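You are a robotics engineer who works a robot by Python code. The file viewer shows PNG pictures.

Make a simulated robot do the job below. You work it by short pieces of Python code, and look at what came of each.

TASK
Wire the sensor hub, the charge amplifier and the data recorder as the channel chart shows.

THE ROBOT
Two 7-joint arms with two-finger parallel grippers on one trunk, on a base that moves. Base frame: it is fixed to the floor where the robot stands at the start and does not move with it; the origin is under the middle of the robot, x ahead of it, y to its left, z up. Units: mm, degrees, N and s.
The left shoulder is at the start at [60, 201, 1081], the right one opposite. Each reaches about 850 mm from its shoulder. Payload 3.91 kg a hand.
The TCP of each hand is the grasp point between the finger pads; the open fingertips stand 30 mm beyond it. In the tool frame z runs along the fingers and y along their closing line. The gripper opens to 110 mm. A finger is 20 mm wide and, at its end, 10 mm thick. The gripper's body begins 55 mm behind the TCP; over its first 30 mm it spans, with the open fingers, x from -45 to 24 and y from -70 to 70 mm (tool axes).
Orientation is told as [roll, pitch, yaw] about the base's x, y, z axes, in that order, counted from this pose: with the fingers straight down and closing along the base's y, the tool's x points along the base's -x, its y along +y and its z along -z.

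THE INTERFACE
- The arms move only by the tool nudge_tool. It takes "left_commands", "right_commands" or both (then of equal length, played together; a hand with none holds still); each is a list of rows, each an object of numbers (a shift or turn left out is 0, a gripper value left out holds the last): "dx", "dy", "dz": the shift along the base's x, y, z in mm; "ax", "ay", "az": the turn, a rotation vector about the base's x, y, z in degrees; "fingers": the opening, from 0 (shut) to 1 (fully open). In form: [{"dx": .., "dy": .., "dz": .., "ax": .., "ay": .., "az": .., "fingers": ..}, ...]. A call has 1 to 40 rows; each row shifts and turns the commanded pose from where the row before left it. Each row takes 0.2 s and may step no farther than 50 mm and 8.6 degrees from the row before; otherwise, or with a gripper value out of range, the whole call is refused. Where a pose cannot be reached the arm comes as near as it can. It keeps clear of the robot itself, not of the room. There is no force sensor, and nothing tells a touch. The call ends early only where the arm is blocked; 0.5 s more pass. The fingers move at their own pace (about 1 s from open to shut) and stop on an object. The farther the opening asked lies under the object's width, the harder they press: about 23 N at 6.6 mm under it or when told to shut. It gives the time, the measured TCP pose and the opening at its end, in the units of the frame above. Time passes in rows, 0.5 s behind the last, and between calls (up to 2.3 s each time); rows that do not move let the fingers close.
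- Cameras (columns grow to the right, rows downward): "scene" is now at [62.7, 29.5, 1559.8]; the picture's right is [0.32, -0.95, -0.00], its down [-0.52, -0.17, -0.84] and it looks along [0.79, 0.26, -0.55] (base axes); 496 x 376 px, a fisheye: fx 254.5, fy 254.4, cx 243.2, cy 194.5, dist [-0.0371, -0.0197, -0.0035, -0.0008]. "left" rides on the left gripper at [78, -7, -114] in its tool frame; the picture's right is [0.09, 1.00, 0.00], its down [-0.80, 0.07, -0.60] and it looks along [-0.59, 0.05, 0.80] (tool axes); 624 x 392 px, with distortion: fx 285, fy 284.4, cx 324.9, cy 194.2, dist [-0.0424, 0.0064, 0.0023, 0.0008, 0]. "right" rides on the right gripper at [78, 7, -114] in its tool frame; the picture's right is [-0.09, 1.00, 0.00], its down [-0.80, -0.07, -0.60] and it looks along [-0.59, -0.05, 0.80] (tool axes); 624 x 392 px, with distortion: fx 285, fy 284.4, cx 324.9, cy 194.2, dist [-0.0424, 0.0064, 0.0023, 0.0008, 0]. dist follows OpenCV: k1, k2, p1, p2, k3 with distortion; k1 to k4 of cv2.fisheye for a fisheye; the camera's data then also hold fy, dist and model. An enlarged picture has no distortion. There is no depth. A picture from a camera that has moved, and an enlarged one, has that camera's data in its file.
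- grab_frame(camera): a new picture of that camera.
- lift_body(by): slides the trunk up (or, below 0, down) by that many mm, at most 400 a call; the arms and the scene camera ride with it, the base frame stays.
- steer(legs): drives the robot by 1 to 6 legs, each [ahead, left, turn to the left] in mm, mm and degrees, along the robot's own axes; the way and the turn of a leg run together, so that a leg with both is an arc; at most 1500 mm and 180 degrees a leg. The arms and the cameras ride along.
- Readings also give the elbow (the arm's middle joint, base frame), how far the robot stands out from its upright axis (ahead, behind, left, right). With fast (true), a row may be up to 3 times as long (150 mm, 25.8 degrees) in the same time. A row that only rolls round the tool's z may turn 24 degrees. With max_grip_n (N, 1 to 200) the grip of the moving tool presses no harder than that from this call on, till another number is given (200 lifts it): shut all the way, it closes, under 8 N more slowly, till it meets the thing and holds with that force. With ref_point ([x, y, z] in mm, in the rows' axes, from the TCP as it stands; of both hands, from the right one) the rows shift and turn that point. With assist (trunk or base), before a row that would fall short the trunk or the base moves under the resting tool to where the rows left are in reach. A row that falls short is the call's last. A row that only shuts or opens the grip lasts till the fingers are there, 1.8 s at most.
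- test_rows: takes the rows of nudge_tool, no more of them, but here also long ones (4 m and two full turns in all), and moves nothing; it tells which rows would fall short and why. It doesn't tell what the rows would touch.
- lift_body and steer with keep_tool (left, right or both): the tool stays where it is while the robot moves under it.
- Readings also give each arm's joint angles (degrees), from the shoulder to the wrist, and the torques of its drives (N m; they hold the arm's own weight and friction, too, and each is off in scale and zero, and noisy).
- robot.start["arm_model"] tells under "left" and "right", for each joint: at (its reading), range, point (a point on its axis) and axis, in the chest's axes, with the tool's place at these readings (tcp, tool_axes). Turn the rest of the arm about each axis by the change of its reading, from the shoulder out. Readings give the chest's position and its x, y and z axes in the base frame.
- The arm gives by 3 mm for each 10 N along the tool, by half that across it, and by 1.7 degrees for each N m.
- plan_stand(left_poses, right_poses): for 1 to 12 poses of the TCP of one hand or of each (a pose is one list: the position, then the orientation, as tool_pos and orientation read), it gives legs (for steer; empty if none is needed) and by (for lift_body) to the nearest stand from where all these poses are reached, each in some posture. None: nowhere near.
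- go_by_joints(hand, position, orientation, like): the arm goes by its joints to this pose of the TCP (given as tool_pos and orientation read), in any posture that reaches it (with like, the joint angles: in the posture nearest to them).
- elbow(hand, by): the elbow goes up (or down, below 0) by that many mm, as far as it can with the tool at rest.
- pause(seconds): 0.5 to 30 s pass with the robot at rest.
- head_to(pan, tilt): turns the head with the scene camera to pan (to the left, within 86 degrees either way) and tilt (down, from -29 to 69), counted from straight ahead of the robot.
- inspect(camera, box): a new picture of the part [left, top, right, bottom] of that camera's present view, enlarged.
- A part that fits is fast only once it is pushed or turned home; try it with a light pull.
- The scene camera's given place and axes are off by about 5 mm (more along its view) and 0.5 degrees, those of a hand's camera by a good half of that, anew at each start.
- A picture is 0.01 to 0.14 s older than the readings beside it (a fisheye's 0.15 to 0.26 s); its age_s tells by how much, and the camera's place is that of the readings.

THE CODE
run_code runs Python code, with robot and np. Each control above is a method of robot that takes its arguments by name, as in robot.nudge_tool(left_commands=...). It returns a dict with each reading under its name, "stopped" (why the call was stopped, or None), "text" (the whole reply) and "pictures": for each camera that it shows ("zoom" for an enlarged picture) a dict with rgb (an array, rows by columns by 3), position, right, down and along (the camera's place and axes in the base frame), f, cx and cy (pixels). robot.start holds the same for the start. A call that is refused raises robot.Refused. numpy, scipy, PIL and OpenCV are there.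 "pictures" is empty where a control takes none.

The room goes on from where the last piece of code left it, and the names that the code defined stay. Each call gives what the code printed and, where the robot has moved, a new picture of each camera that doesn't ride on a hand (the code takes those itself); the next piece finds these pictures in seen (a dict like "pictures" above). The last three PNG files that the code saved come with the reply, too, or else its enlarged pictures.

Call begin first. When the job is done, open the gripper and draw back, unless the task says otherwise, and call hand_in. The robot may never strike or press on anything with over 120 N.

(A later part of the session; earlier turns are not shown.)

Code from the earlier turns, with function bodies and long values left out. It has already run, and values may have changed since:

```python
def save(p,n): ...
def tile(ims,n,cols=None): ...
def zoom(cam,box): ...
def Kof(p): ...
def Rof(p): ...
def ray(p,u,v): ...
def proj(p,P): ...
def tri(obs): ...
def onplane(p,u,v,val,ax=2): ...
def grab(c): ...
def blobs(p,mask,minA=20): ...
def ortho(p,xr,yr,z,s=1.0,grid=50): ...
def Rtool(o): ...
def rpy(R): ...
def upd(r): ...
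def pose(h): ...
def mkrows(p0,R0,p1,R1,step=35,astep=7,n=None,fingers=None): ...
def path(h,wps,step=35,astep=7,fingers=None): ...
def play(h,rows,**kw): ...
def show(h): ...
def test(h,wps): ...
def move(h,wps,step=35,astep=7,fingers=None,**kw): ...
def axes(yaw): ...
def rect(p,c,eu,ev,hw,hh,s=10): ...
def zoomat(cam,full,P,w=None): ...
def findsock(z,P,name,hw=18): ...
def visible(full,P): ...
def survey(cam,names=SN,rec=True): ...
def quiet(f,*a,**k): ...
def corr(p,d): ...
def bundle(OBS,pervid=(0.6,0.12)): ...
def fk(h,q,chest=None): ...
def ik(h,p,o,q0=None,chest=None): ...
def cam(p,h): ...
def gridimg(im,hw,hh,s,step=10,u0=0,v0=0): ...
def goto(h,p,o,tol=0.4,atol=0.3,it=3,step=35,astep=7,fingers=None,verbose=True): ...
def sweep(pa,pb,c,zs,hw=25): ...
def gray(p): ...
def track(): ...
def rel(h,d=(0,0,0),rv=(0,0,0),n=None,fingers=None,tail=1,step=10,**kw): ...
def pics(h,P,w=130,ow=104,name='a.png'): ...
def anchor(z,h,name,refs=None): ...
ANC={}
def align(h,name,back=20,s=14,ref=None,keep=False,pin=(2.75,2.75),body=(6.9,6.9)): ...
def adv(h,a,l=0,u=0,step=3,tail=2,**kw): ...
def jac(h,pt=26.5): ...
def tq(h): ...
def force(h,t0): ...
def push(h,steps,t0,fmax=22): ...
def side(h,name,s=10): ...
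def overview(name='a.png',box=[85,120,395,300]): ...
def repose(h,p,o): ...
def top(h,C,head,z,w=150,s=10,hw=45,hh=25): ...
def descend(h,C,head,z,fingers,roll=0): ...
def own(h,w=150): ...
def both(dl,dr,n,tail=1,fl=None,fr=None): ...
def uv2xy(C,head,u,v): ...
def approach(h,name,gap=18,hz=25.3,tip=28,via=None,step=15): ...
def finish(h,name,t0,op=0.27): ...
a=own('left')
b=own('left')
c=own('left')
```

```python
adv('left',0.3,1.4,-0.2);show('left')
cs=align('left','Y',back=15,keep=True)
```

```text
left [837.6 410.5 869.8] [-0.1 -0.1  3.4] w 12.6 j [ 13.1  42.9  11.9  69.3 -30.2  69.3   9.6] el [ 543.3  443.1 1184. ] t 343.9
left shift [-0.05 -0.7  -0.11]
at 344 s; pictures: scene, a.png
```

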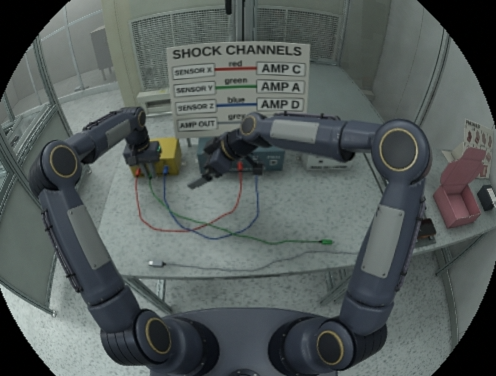

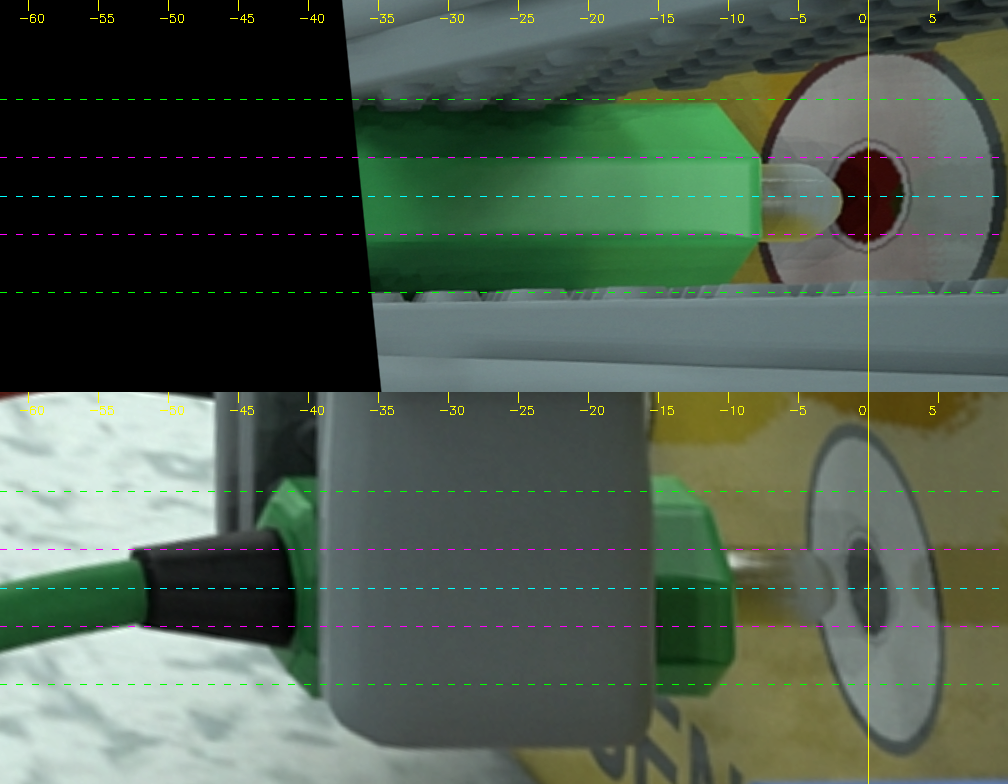

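```python
adv('left',0.8,0.3,0);t0=tq('left');v=[side('left','Y')]
push('left',[2,2,2,2],t0,fmax=12);v.append(side('left','Y'))
tile(v,'a.png',2)
```

```text
2 n,t,z [861.73 364.74 869.3 ] [0.0, -0.2, 3.3] F [-0.26 -0.03  0.58] dtq [ 0.03  0.    0.05 -0.28  0.03  0.07 -0.01] w 12.6
2 n,t,z [861.88 365.63 869.1 ] [0.1, -0.1, 3.4] F [ 0.86 -1.58  0.56] dtq [-1.1   0.45  0.82 -0.5   0.31 -0.23 -0.02] w 12.6
2 n,t,z [864.25 365.1  869.4 ] [0.0, 0.0, 3.3] F [ 2.34 -0.37  0.9 ] dtq [-0.75 -0.39  0.45 -1.04  0.   -0.54  0.  ] w 12.6
2 n,t,z [865.39 365.74 870.3 ] [0.2, 0.2, 3.3] F [ 4.8  -1.37  0.44] dtq [-1.41 -0.04  1.01 -1.67  0.14 -1.13 -0.04] w 12.6
at 348 s; pictures: scene, a.png
```

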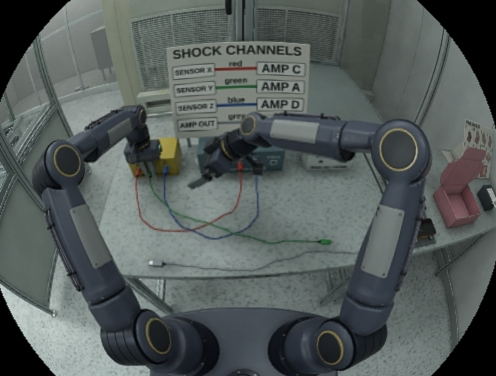

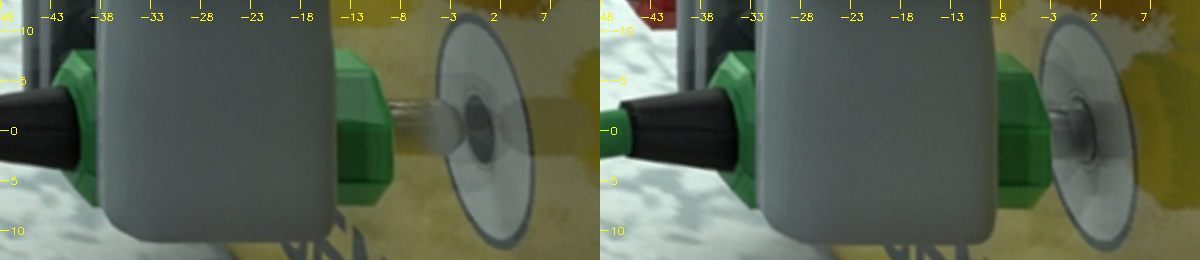

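```python
push('left',[1.5]*11,t0,fmax=16.5);v=[side('left','Y'),own('left')]
tile(v,'a.png',2)
```

```text
1.5 n,t,z [866.04 364.9  870.7 ] [0.2, 0.3, 3.3] F [ 6.12 -1.69 -0.09] dtq [-1.67  0.21  1.12 -1.94  0.17 -1.44 -0.03] w 12.6
1.5 n,t,z [866.53 366.48 869.8 ] [-0.1, 0.5, 3.3] F [ 9.13 -0.42 -0.34] dtq [-1.24 -0.06  0.86 -3.11 -0.19 -2.08 -0.03] w 12.6
1.5 n,t,z [868.66 365.16 870.1 ] [0.1, 0.3, 3.4] F [ 7.95 -0.61 -1.68] dtq [-0.92  0.33  0.6  -2.08 -0.11 -1.84 -0.01] w 12.6
1.5 n,t,z [869.89 363.79 869.7 ] [0.2, 0.4, 3.4] F [ 8.01 -1.97 -2.07] dtq [-1.66  1.    1.11 -1.9   0.18 -1.89 -0.04] w 12.6
1.5 n,t,z [871.63 366.3  869.8 ] [0.0, 0.4, 3.3] F [ 8.26 -0.65 -0.22] dtq [-1.39 -0.42  0.81 -2.5  -0.11 -1.91 -0.02] w 12.6
1.5 n,t,z [871.83 366.29 869.9 ] [0.1, 0.6, 3.3] F [13.02 -0.21 -1.76] dtq [-1.4   0.44  0.87 -4.05 -0.34 -2.96 -0.01] w 12.6
1.5 n,t,z [871.93 366.29 869.9 ] [0.0, 0.8, 3.3] F [15.88 -0.24 -2.19] dtq [-1.7   0.38  0.98 -4.82 -0.42 -3.62 -0.03] w 12.6
1.5 n,t,z [872.03 366.28 870.  ] [0.0, 1.0, 3.5] F [18.37 -1.83 -2.89] dtq [-2.77  0.58  1.81 -4.94 -0.16 -4.26 -0.01] w 12.6
at 355 s; pictures: scene, a.png
```

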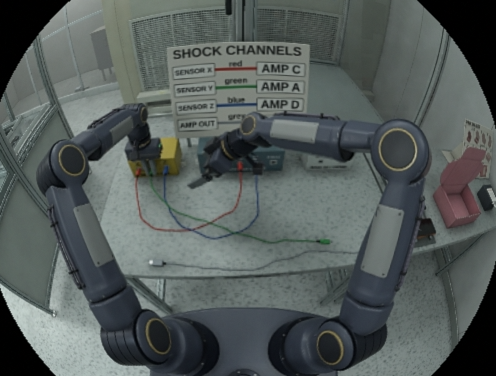

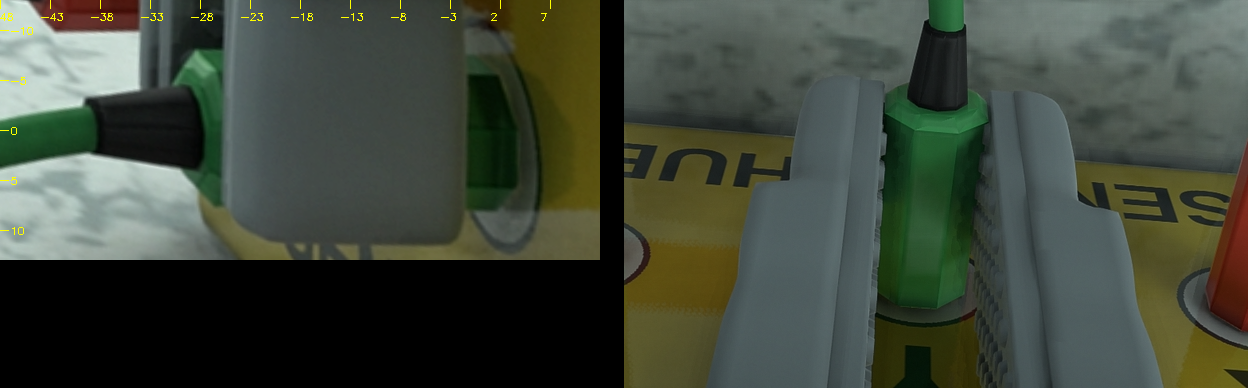

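```python
finish('left','Y',t0)
move('right',[([740,30,1000],[0,-30,50]),([700,-250,1010],[0,0,0])])
move('left',[([700,520,1020],[0,0,0])])
_=overview()
```

```text
-3 n,t,z [871.84 366.49 869.8 ] [-0.3, 0.4, 3.1] F [11.41 -2.5  -2.08] dtq [-2.28  0.51  1.69 -2.64  0.19 -2.7  -0.1 ] w 12.6
-2 n,t,z [871.73 366.4  869.7 ] [-0.3, 0.3, 3.1] F [ 7.59 -3.32 -0.03] dtq [-2.65 -0.01  1.89 -1.88  0.49 -1.85 -0.06] w 12.6
-1.0 n,t,z [871.63 366.4  869.6 ] [-0.1, 0.1, 3.1] F [ 2.9  -3.44  0.68] dtq [-2.35 -0.15  1.58 -0.42  0.66 -0.79 -0.05] w 12.6
-1.0 n,t,z [871.63 366.4  869.6 ] [-0.1, 0.0, 3.1] F [-0.28 -3.14  2.96] dtq [-2.13 -0.99  1.53 -0.13  0.7  -0.05 -0.07] w 12.6
-1.0 n,t,z [871.43 366.41 869.5 ] [-0.2, -0.3, 3.1] F [-2.57 -3.17  1.79] dtq [-1.65  0.01  1.16  0.75  0.78  0.48 -0.08] w 12.6
1.2 n,t,z [871.53 366.41 869.5 ] [-0.2, -0.2, 3.1] F [-0.25 -3.05  0.97] dtq [-1.87  0.48  1.08  0.    0.69 -0.03 -0.08] w 12.6
left [817. 410. 926.] [-0.3 -0.2  3. ] w 29.8 j [ 11.7  36.2  12.4  70.8 -28.2  74.7   8.7] el [ 514.3  440.  1212.4] t 363.7
right [ 702.7 -246.9 1008.7] [0.  0.1 0.1] w 109.3 j [ -5.6  12.9 -18.1  86.3 -15.9  77.6  -8.7] el [ 397.1 -202.2 1285.9] t 367.9
left [ 700.9  520.1 1018.2] [-0.1 -0.1 -0.1] w 29.8 j [ 26.7  14.8  13.5  78.7 -23.   82.4 -12.2] el [ 396.8  458.2 1266.7] t 369.6
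at 370 s; pictures: scene, b.png, a.png
```

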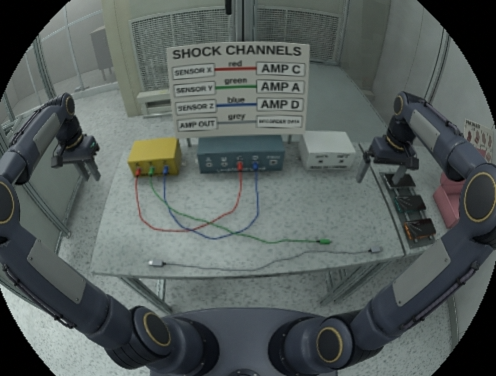

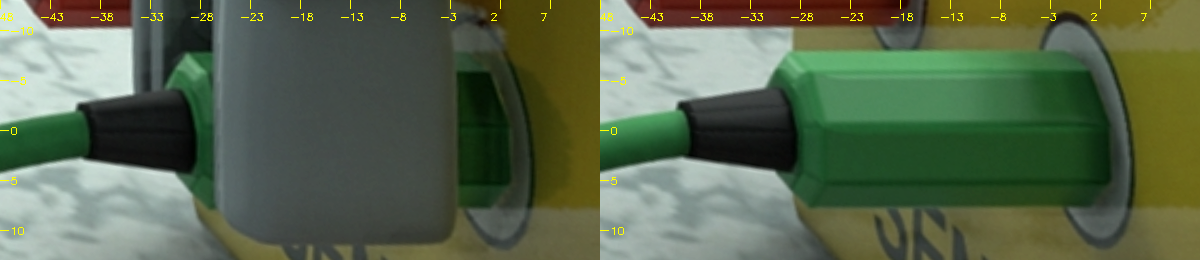

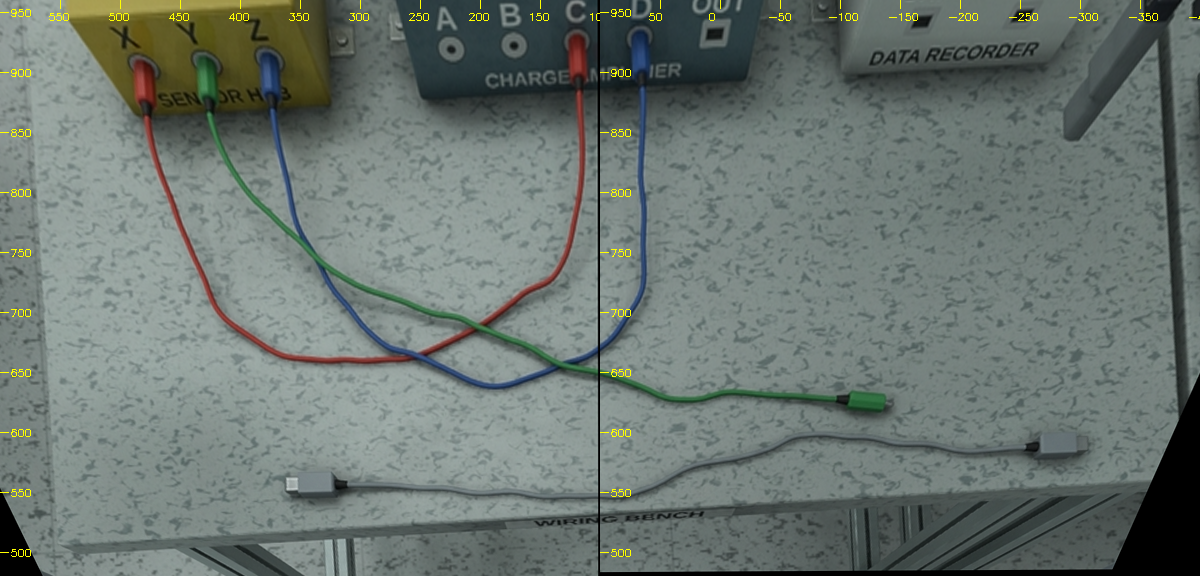

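```python
move('right',[([660,-390,1020],[0,0,0])])
print(ik('left',[620,-120,833],[0,0,-95]))
wp=[([660,250,990],[0,0,-40]),([625,-115,940],[0,0,-95]),([620,-119,880],[0,0,-95])]
test('left',wp+[([620,-119,832],None)])
move('left',wp,step=25,fingers=0.25)
upd(robot.pause(seconds=0.5))
save(top('left',[620,-119],-95,807.5),'a.png')
```

```text
right [ 662.8 -394.6 1021. ] [0.1 0.1 0.1] w 109.3 j [ 11.4  14.  -24.6  74.2 -10.6  81.7 -33.9] el [ 404.1 -223.8 1269.9] t 371.1
(array([-47.17,  65.83,  14.16,  71.89, -27.38,  63.28, -23.58]), np.float64(0.0017854149582126743), array([ 531.27,  144.07, 1178.27]))
every row is in reach
left [ 619.8 -118.9  879.8] [ -0.2   0.1 -94.8] w 27.1 j [-37.1  65.8  36.1  70.7 -44.3  75.6 -14.3] el [ 570.3  179.4 1164.8] t 378.1
at 379 s; pictures: scene, a.png
```

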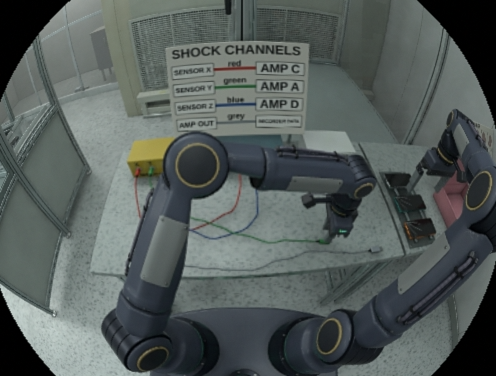

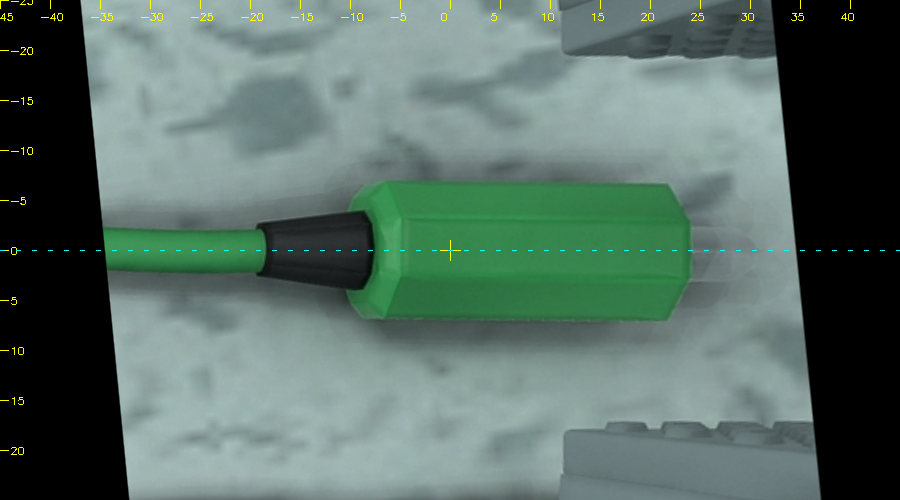

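```python
descend('left',uv2xy([620,-119],-95,1.8,0.1),-95.4,832.5,0.25)
a=own('left');rel('left',fingers=0,tail=3);b=own('left')
rel('left',[3,5,45],step=15);show('left');c=own('left')
tile([a,b,c],'a.png',2)
```

```text
left [ 619.  -121.   831.5] [ -0.2   0.2 -95.3] w 27.1 j [-36.   70.3  34.9  72.6 -47.5  70.5 -13.1] el [ 579.4  174.7 1142.3] t 380.9
left [ 621.4 -113.9  876.6] [  0.   -0.1 -95.5] w 12.6 j [-36.1  66.   36.3  71.6 -45.1  74.8 -14.9] el [ 572.7  185.7 1162.4] t 383.5
at 383 s; pictures: scene, a.png
```

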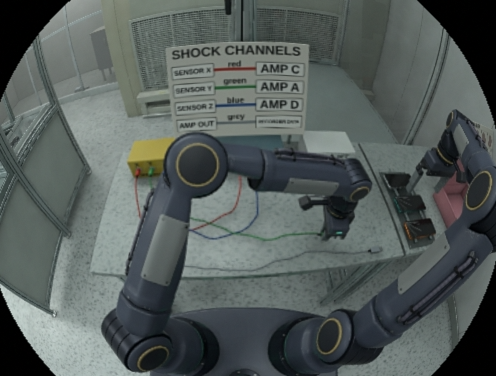

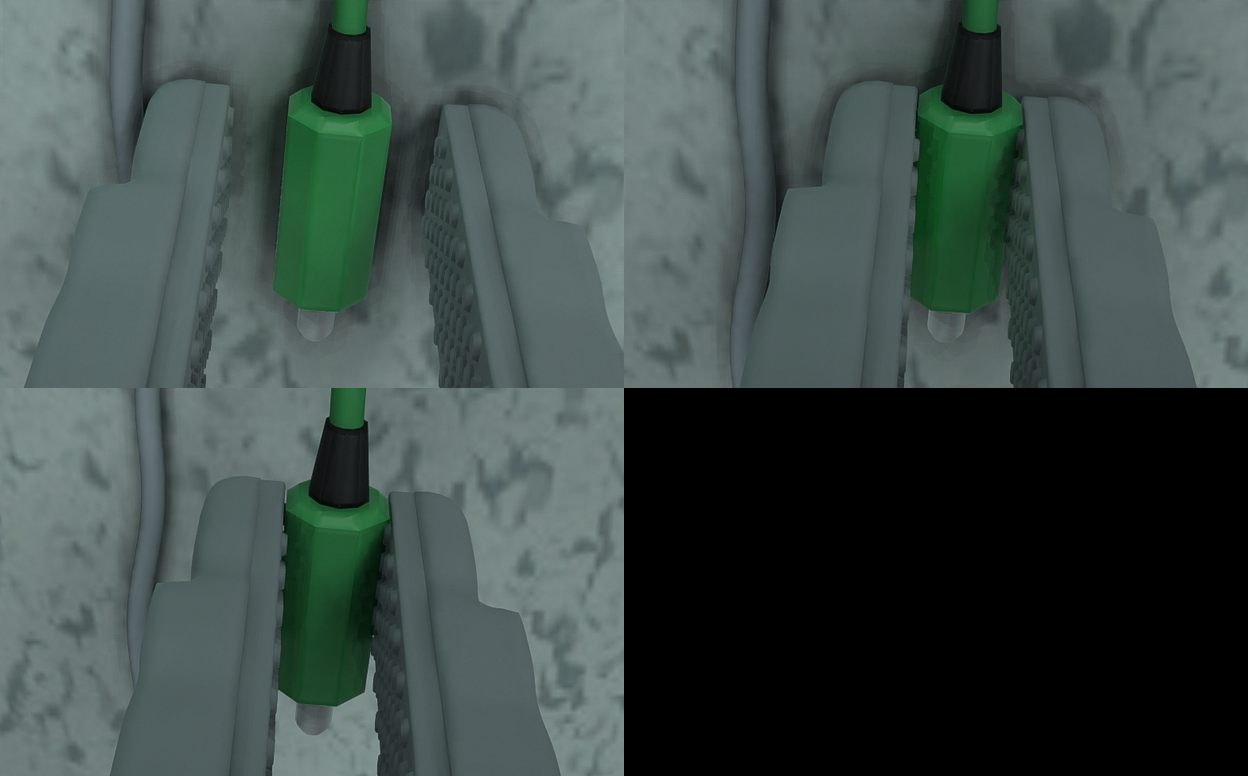

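```python
goto('left',[730,-50,925],[0,0,-55],it=0,step=12,astep=5)
goto('left',[810,100,935],[0,0,-15],it=0,step=12,astep=5)
approach('left','A',hz=25,gap=16,via=[820,213,915],step=12)
_=overview('b.png')
move('right',[([720,-200,1000],[0,-15,40]),([785,25,945],[0,-45,78])],fingers=1)
upd(robot.pause(seconds=0.5))
ANC.clear();cs=align('left','A',back=24)
```

```text
left [732.  -49.6 925.4] [  0.    0.1 -55.1] w 12.6 j [-30.6  62.   29.2  59.1 -39.   82.5   5.6] el [ 579.8  220.1 1174.2] t 386.2
left [809.9  97.8 933.5] [  0.4   0.1 -15.3] w 12.6 j [-17.3  53.   21.4  62.1 -34.7  81.1  26.4] el [ 580.6  304.5 1192.1] t 389.8
left [838.2 215.1 869. ] [ 0.  -0.4  2.9] w 12.6 j [ -4.7  50.3  16.1  70.1 -34.   70.   32.7] el [ 579.1  362.2 1183.1] t 393.6
right [781.1  29.8 946.3] [  0.3 -45.1  77.6] w 109.3 j [  2.8  29.8   8.   94.2  26.4  48.2 -91.7] el [ 493.  -202.9 1245.3] t 396.9
left shift [ 0.21 -2.26 -0.05]
right shift [ 0.13 -0.17 -0.31]
at 397 s; pictures: scene, b.png, a.png
```

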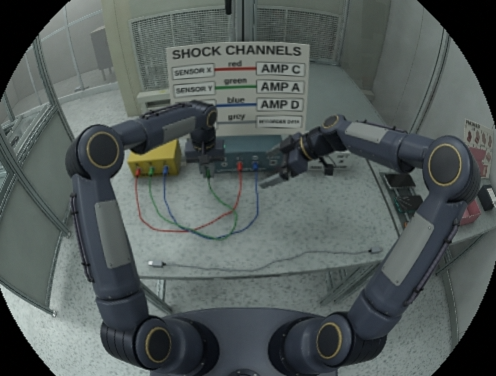

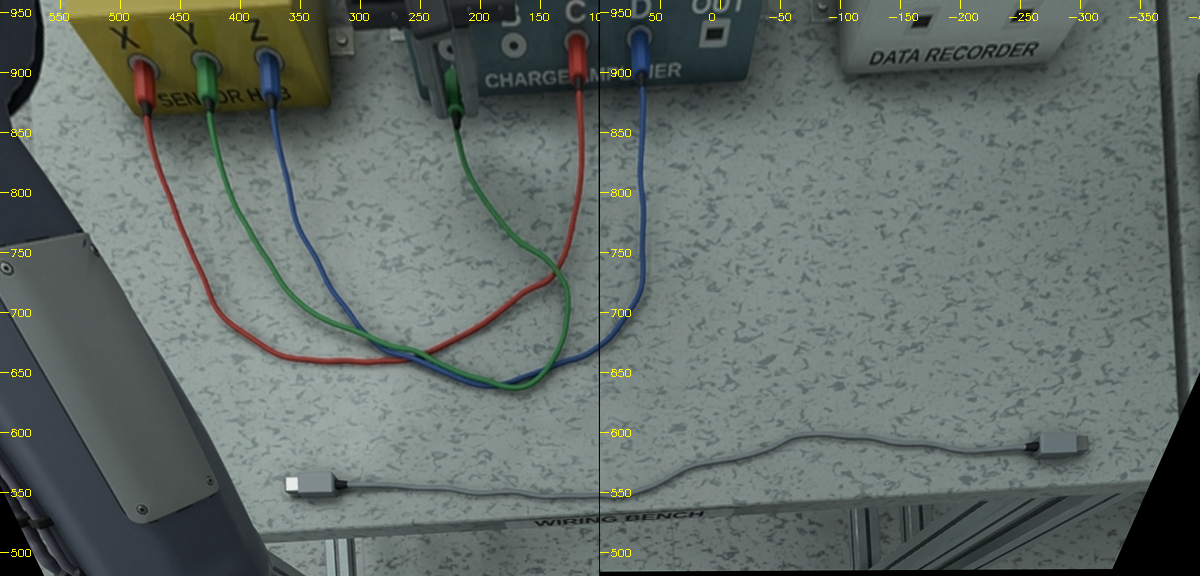

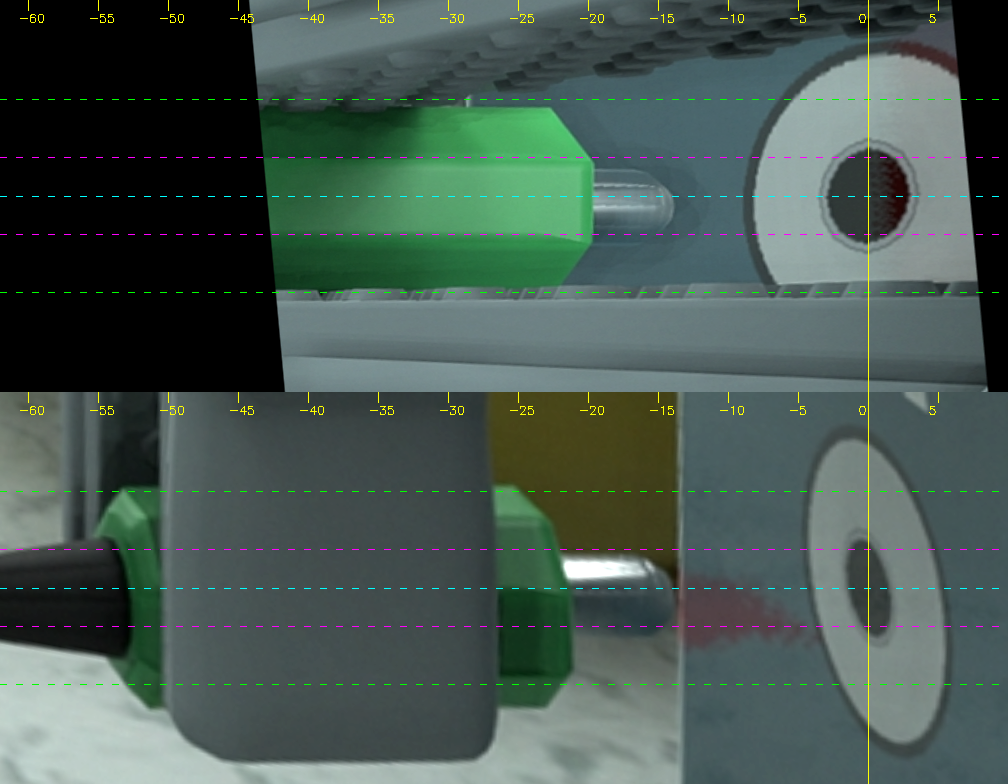

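```python
adv('left',10,0.8,0.2);show('left')
cs=align('left','A',back=15,keep=True)
```

```text
left [846.9 216.4 870.1] [ 0.  -0.3  3. ] w 12.6 j [ -4.9  51.7  15.9  67.4 -33.9  71.   31.8] el [ 581.2  358.1 1176.6] t 398.6
left shift [-0.5  -1.25 -0.54]
at 399 s; pictures: scene, a.png
```

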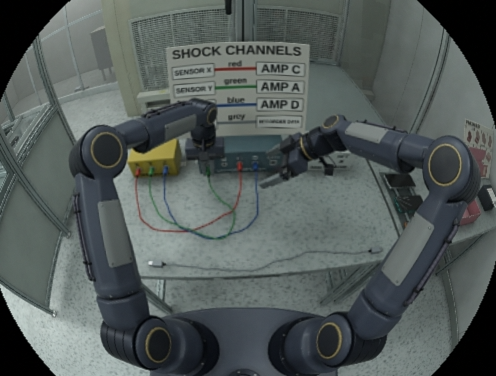

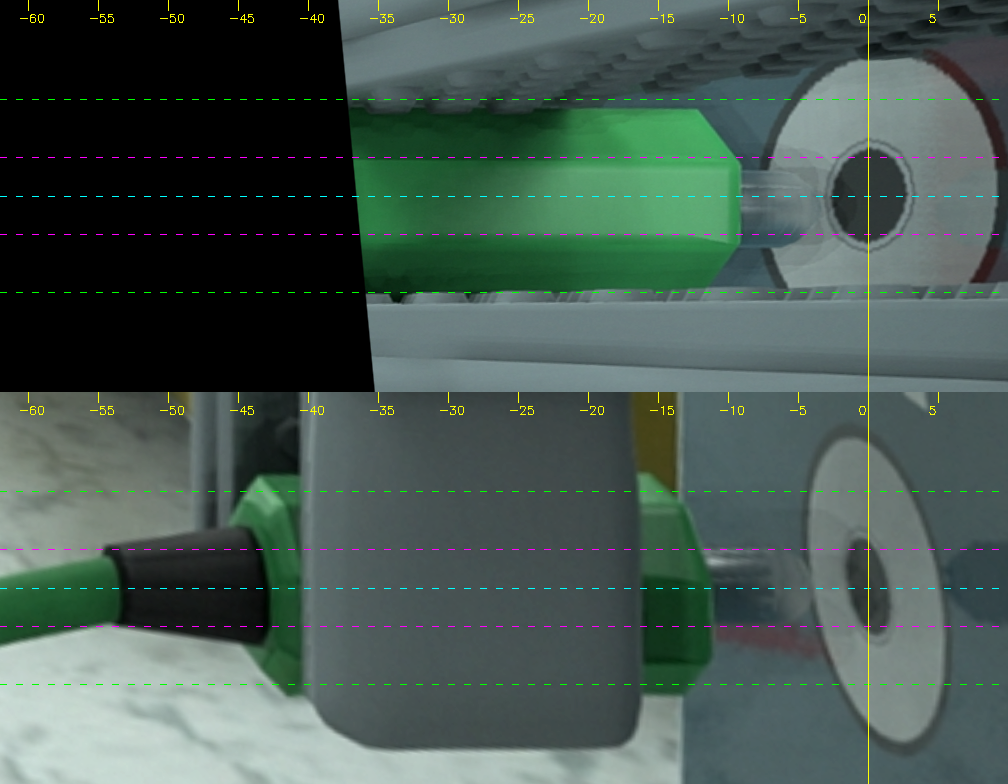

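```python
adv('left',2,0.7,-0.4);t0=tq('left');v=[side('left','A')]
push('left',[2,2,2,2],t0,fmax=12);v.append(side('left','A'))
tile(v,'a.png',2)
```

```text
2 n,t,z [861.97 170.74 869.2 ] [0.0, -0.3, 3.0] F [-0.03  0.04  0.33] dtq [-0.33  0.03  0.07 -0.13 -0.02  0.02  0.  ] w 12.6
2 n,t,z [861.98 170.94 869.6 ] [0.0, -0.1, 3.0] F [0.89 0.34 1.37] dtq [-0.13 -0.54  0.06 -0.87 -0.17 -0.12  0.  ] w 12.6
2 n,t,z [864.74 171.89 870.2 ] [-0.1, 0.0, 3.0] F [ 3.56 -0.46  0.65] dtq [-0.36 -0.37 -0.03 -1.66 -0.31 -0.74 -0.02] w 12.6
2 n,t,z [865.14 171.87 870.2 ] [-0.1, 0.1, 3.0] F [ 4.49 -0.46  0.77] dtq [-0.18 -0.49  0.09 -2.05 -0.42 -0.92 -0.03] w 12.6
at 403 s; pictures: scene, a.png
```

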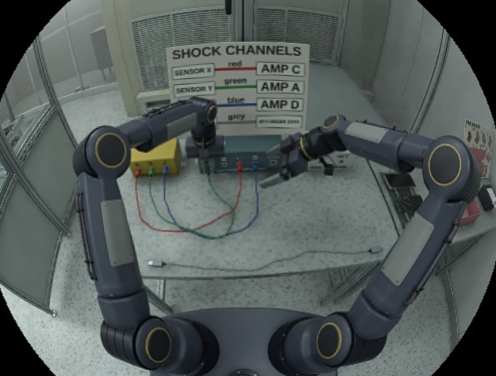

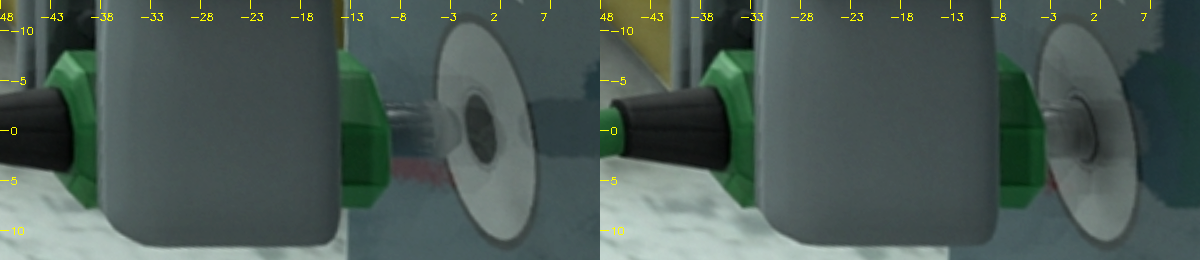

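```python
push('left',[1.5]*12,t0,fmax=16.5);v=[side('left','A'),own('left')]
tile(v,'a.png',2)
```

```text
1.5 n,t,z [866.81 171.28 869.2 ] [0.1, 0.2, 2.9] F [ 5.31 -0.51  2.47] dtq [-0.54 -1.69  0.31 -2.57 -0.51 -1.1  -0.04] w 12.6
1.5 n,t,z [868.48 170.68 870.1 ] [0.1, 0.3, 2.9] F [ 8.56 -0.89  1.97] dtq [-0.48 -1.57  0.18 -3.75 -0.79 -1.78 -0.04] w 12.6
1.5 n,t,z [868.68 170.67 870.1 ] [0.1, 0.5, 3.0] F [ 9.39 -1.09  1.6 ] dtq [-0.38 -1.65  0.15 -3.83 -0.84 -1.98 -0.05] w 12.6
1.5 n,t,z [872.06 170.29 870.1 ] [0.1, 0.4, 3.0] F [ 8.68 -1.3   1.86] dtq [-0.63 -2.17  0.2  -3.25 -0.72 -1.89 -0.02] w 12.6
1.5 n,t,z [872.57 170.46 870.1 ] [0.0, 0.5, 2.9] F [8.6  0.23 2.06] dtq [ 0.14 -2.08 -0.36 -3.67 -0.99 -1.68 -0.01] w 12.6
1.5 n,t,z [873.12 171.43 870.  ] [0.0, 0.6, 2.9] F [10.42  0.4   2.19] dtq [ 0.29 -2.46 -0.62 -4.34 -1.21 -2.03 -0.03] w 12.6
1.5 n,t,z [873.12 171.43 870.  ] [-0.1, 0.6, 2.9] F [12.48  0.11  0.13] dtq [ 0.79 -1.68 -0.73 -4.47 -1.39 -2.48 -0.02] w 12.6
1.5 n,t,z [873.22 171.43 870.  ] [-0.1, 0.7, 2.9] F [14.82 -0.23 -0.38] dtq [ 0.65 -1.47 -0.84 -5.25 -1.59 -2.98 -0.05] w 12.6
1.5 n,t,z [873.32 171.42 870.1 ] [0.1, 1.0, 3.0] F [16.95 -0.36  1.12] dtq [ 0.42 -2.46 -0.69 -6.37 -1.79 -3.42 -0.05] w 12.6
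at 411 s; pictures: scene, a.png
```

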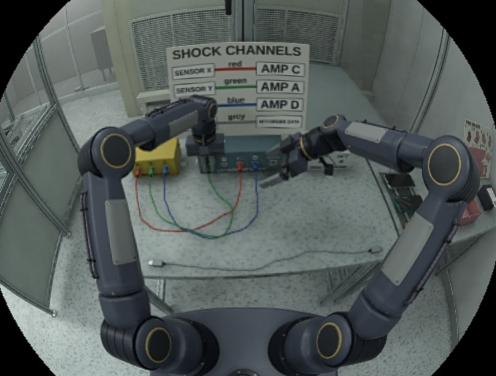

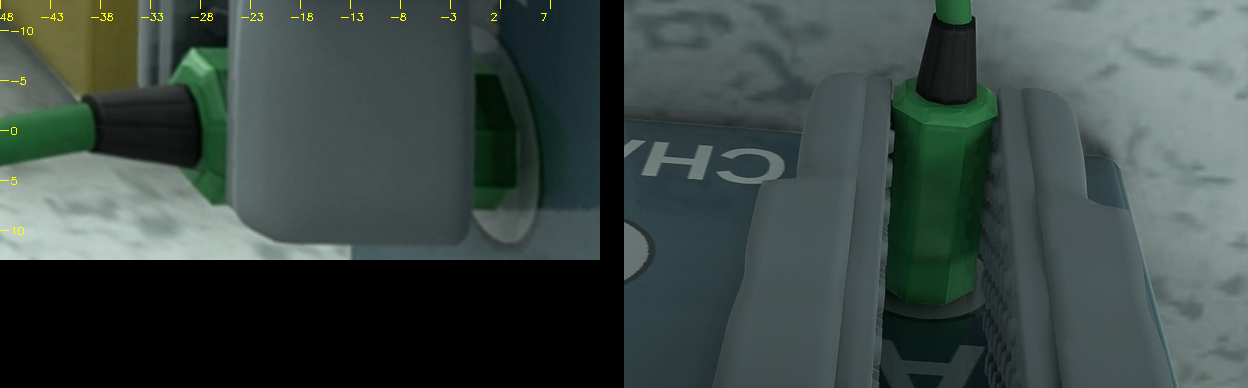

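```python
finish('left','A',t0)
move('right',[([730,-150,1000],[0,-25,45]),([700,-250,1010],[0,0,0])])
move('left',[([700,400,1000],[0,0,0])])
repose('left',[680,500,1020],[0,0,0])
_=overview()
```

```text
-3 n,t,z [873.22 171.33 870.1 ] [0.1, 0.8, 3.1] F [14.59 -1.53  1.65] dtq [-0.37 -2.57 -0.08 -5.42 -1.31 -3.09 -0.06] w 12.6
-2 n,t,z [873.12 171.33 870.  ] [0.1, 0.6, 3.0] F [10.31 -1.23  1.97] dtq [-0.48 -2.21  0.13 -4.02 -0.9  -2.2  -0.04] w 12.6
-1.0 n,t,z [873.02 171.34 869.9 ] [0.1, 0.2, 2.9] F [ 7.73 -0.85  2.17] dtq [-0.59 -2.06  0.19 -3.14 -0.7  -1.64 -0.04] w 12.6
-1.0 n,t,z [872.92 171.34 869.8 ] [0.1, 0.1, 2.9] F [ 5.11 -0.72  2.48] dtq [-0.6  -1.84  0.34 -2.37 -0.43 -1.1  -0.04] w 12.6
-1.0 n,t,z [872.91 171.24 869.7 ] [0.2, 0.0, 3.0] F [ 2.24 -1.68  2.45] dtq [-1.42 -1.26  0.86 -1.29  0.06 -0.64 -0.06] w 12.6
-1.0 n,t,z [872.82 171.35 869.7 ] [-0.2, -0.2, 3.1] F [-2.54 -2.01  3.65] dtq [-1.41 -1.32  1.51  0.06  0.69  0.26 -0.05] w 12.6
1.2 n,t,z [872.82 171.35 869.7 ] [-0.2, -0.1, 3.1] F [-0.99 -2.4   3.35] dtq [-2.02 -0.69  1.35 -0.77  0.59 -0.06 -0.07] w 12.6
left [830.4 216.5 923.7] [-0.2 -0.2  3.2] w 29.6 j [ -5.9  45.8  18.   68.  -32.5  76.9  32.3] el [ 558.9  363.1 1199.6] t 420.8
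right [ 700.1 -251.5 1008.9] [ 0.1 -0.1  0.4] w 109.3 j [ -4.   12.3 -16.7  86.6 -16.4  77.5  -9.2] el [ 398.3 -204.1 1278.6] t 424.1
left [ 700.4  400.7 1000. ] [-0.2 -0.4  0.1] w 29.6 j [ 14.5  13.4  16.6  91.2 -24.2  77.2   7. ] el [ 394.9  440.2 1272.1] t 426.0
left [ 681.6  499.6 1019. ] [-0.3  0.2  0. ] w 29.6 j [  8.9  10.6  -6.8  84.6 -18.1  80.1 -13.3] el [ 382.   431.4 1278.1] t 427.3
at 427 s; pictures: scene, b.png, a.png
```

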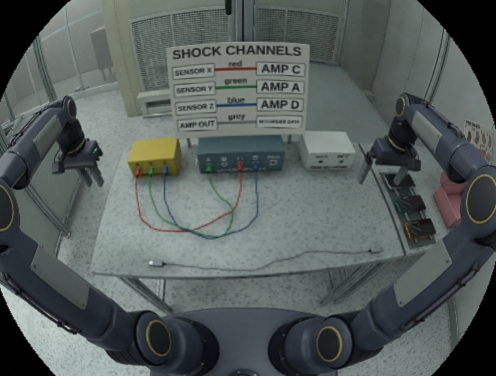

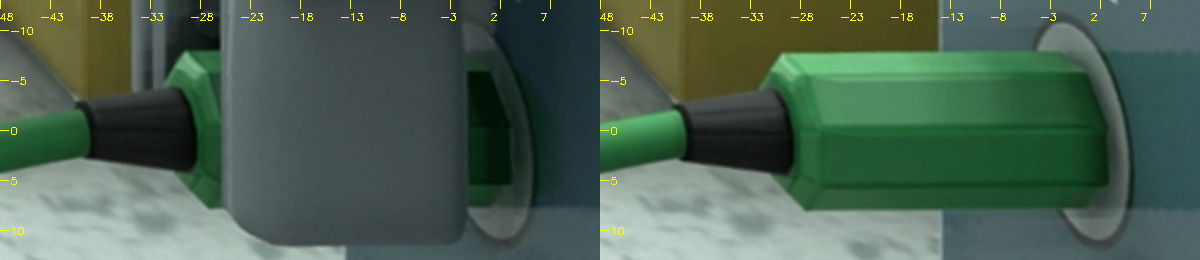

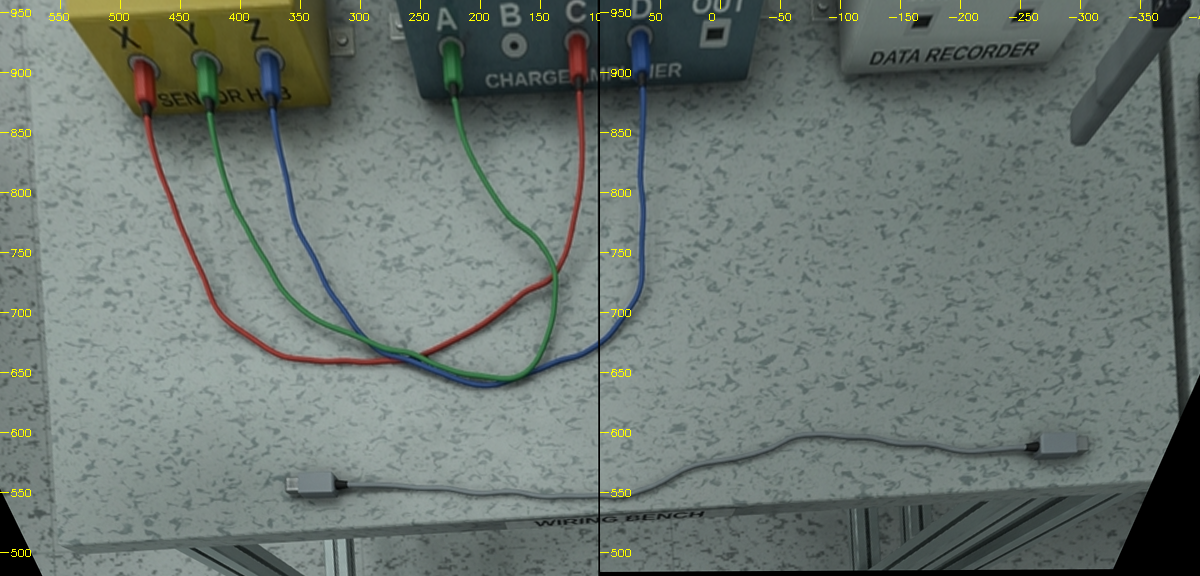

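```python
move('left',[([700,610,1030],[0,0,0])])
print(ik('right',[550,337,833],[0,0,91]))
wp=[([650,0,990],[0,0,40]),([560,325,940],[0,0,91]),([550,335,882],[0,0,91])]
test('right',wp+[([550,335,832],None)])
move('right',wp,step=25,fingers=0.3)
upd(robot.pause(seconds=0.5))
save(top('right',[550,335],91,813),'a.png')
```

```text
left [ 697.8  609.7 1032.5] [ 0.4 -0.2  0. ] w 29.6 j [ 19.6  19.6 -10.6  64.4 -14.   85.9 -29.9] el [ 424.4  453.4 1258.2] t 429.1
(array([-50.82,  62.46,  17.25,  81.47, -29.  ,  59.44,  -9.39]), np.float64(0.0023969554007187135), array([ 510.83,   71.26, 1196.6 ]))
every row is in reach
right [551.8 334.9 883.7] [ 0.1  0.  90.6] w 32.7 j [-53.1  57.3  15.6  79.4 -24.1  65.1 -12.2] el [ 493.6   54.9 1217.7] t 435.2
at 436 s; pictures: scene, a.png
```

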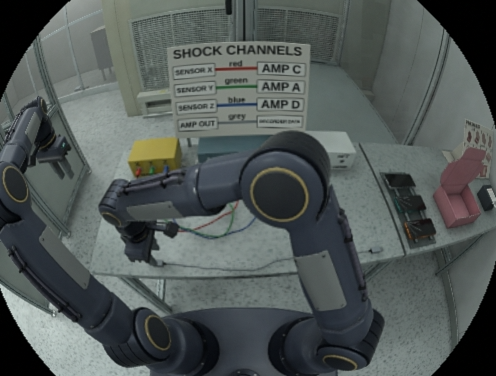

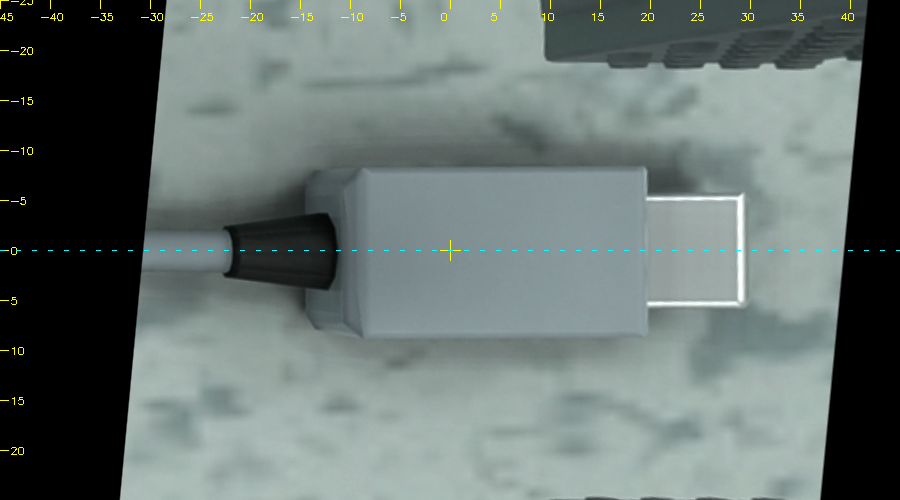

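```python
descend('right',uv2xy([550,335],91,0.3,0.1),91,832,0.3)
a=own('right');rel('right',fingers=0,tail=3);b=own('right')
rel('right',[8,-3,45],step=15);show('right');c=own('right')
tile([a,b,c],'a.png',2)
```

```text
right [551.6 333.6 832.2] [ 0.3  0.3 91. ] w 32.7 j [-52.7  61.8  14.   82.1 -25.9  58.5 -11.5] el [ 499.6   74.7 1205.1] t 438.6
right [558.5 331.  877. ] [ 0.1  0.2 91.1] w 16.0 j [-52.1  57.6  15.1  80.1 -24.6  64.2 -13.4] el [ 498.5   54.9 1215.9] t 441.2
at 441 s; pictures: scene, a.png
```

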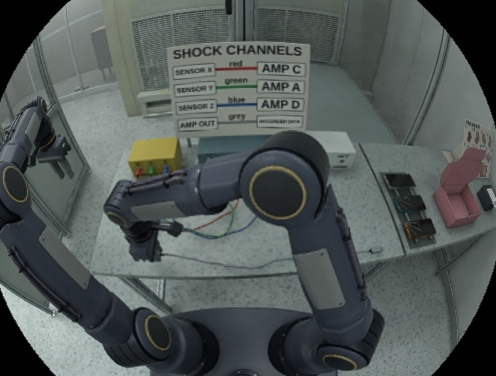

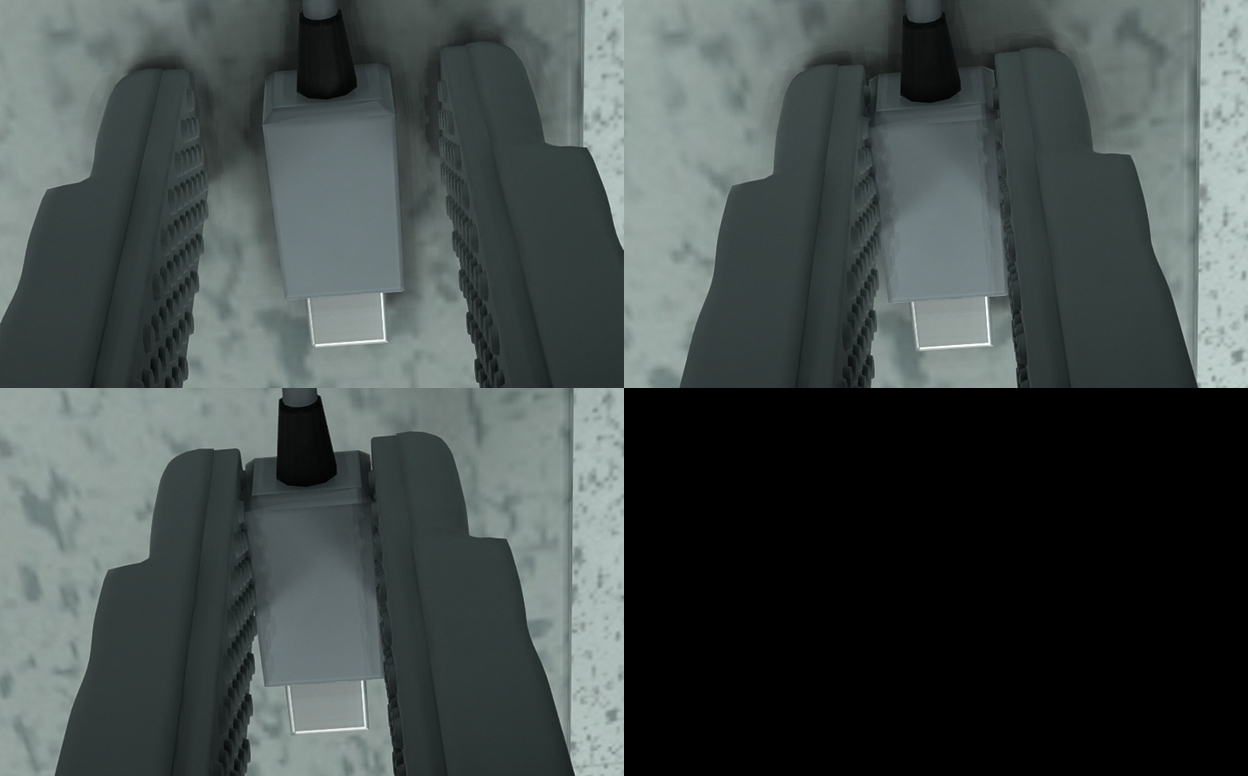

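```python
goto('right',[680,285,960],[0,0,75],it=0,step=14,astep=5)
goto('right',[795,165,965],[0,0,50],it=0,step=14,astep=5)
approach('right','OUT',hz=25.5,gap=16,tip=31,via=[822,10,925],step=12)
move('left',[([730,420,1000],[0,-25,-40]),([780,200,940],[0,-47,-72])],fingers=1)
upd(robot.pause(seconds=0.5))
ANC.clear();cs=align('right','OUT',back=24,pin=(6,4),body=(8.5,6.5))
tile([grab('left'),grab('right')],'b.png')
```

```text
right [679.8 285.1 956.1] [-0.3  0.  75. ] w 16.0 j [-44.2  54.8  11.   63.4 -21.9  79.2 -15.6] el [ 521.6   19.8 1220.2] t 444.1
right [796.7 164.1 965.9] [ 0.2 -0.1 50.4] w 16.0 j [-31.4  53.1   3.9  56.  -19.7  82.9 -11.4] el [ 552.4  -32.2 1210.3] t 446.8
right [845.9   2.9 869. ] [-0.3 -0.1  3. ] w 16.0 j [-18.   51.2  -8.4  67.4 -14.5  66.6  16.2] el [ 573.2  -89.5 1195.6] t 452.2
left [781.2 197.9 941.4] [ -0.1 -47.3 -72. ] w 110.3 j [ 13.7  29.6  19.9  97.6  22.6  41.7 -87.8] el [ 482.3  448.2 1233.3] t 455.4
right shift [-0.56 -1.86 -0.57]
left shift [-0.71 -0.76  1.11]
at 456 s; pictures: scene, a.png, b.png
```

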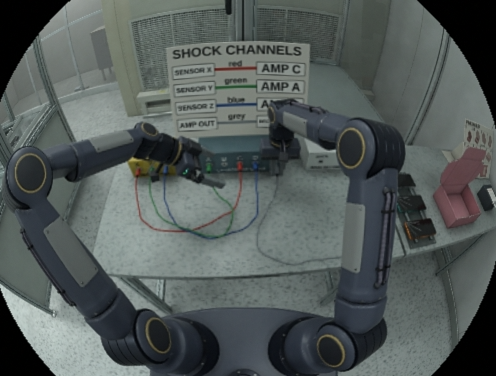

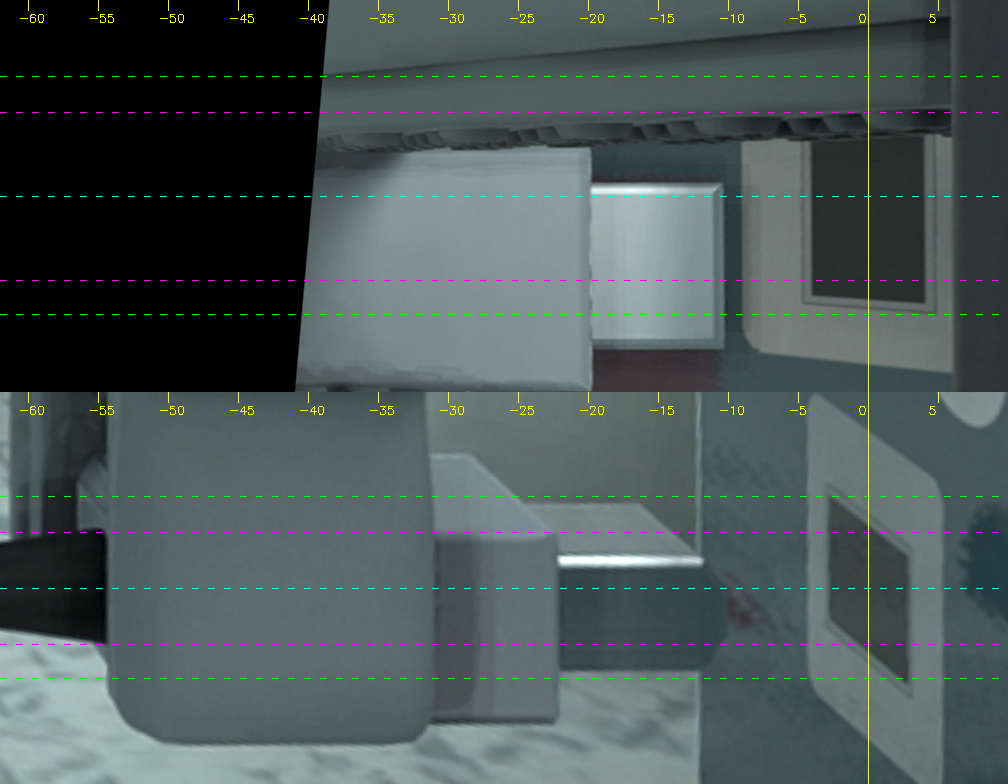

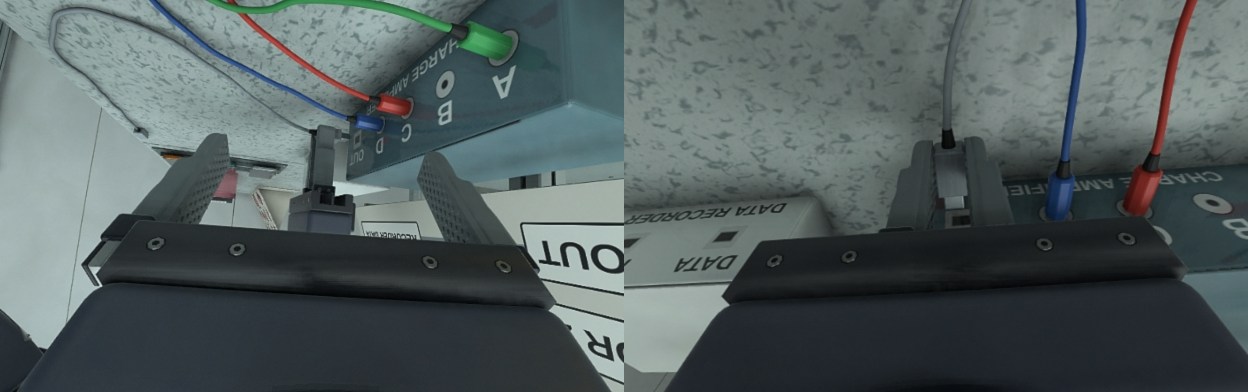

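```python
adv('right',5,4.0,1.0);show('right')
cs=align('right','OUT',back=15,pin=(6,4),body=(8.5,6.5),keep=True)
```

```text
right [852.3   8.6 870.2] [-0.2 -0.1  3. ] w 16.0 j [-18.3  52.1  -8.3  65.5 -14.3  67.7  16.3] el [ 576.1  -86.4 1193.5] t 456.9
right shift [-0.48 -0.27 -0.4 ]
at 457 s; pictures: scene, a.png
```

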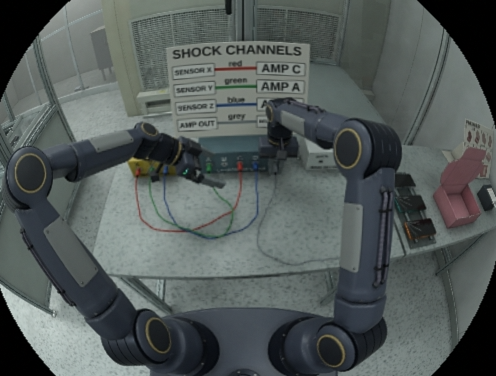

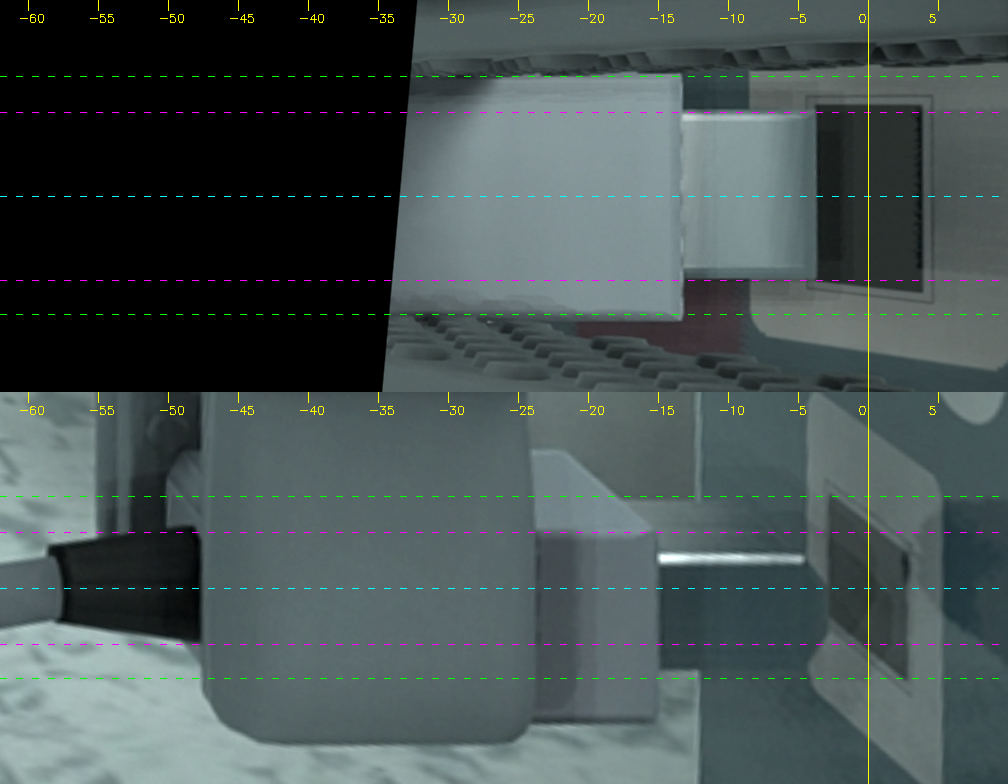

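```python
adv('right',3.3,-0.1,-0.1,step=1.2);show('right')
cs=align('right','OUT',back=15,pin=(6,4),body=(8.5,6.5),keep=True)
```

```text
right [853.8   8.9 869.7] [-0.2 -0.1  3. ] w 16.0 j [-18.2  52.5  -8.3  64.9 -14.3  67.9  16.3] el [ 577.9  -83.2 1193.7] t 458.0
no good socket in right 76.67
right shift None
at 458 s; pictures: scene, a.png
```

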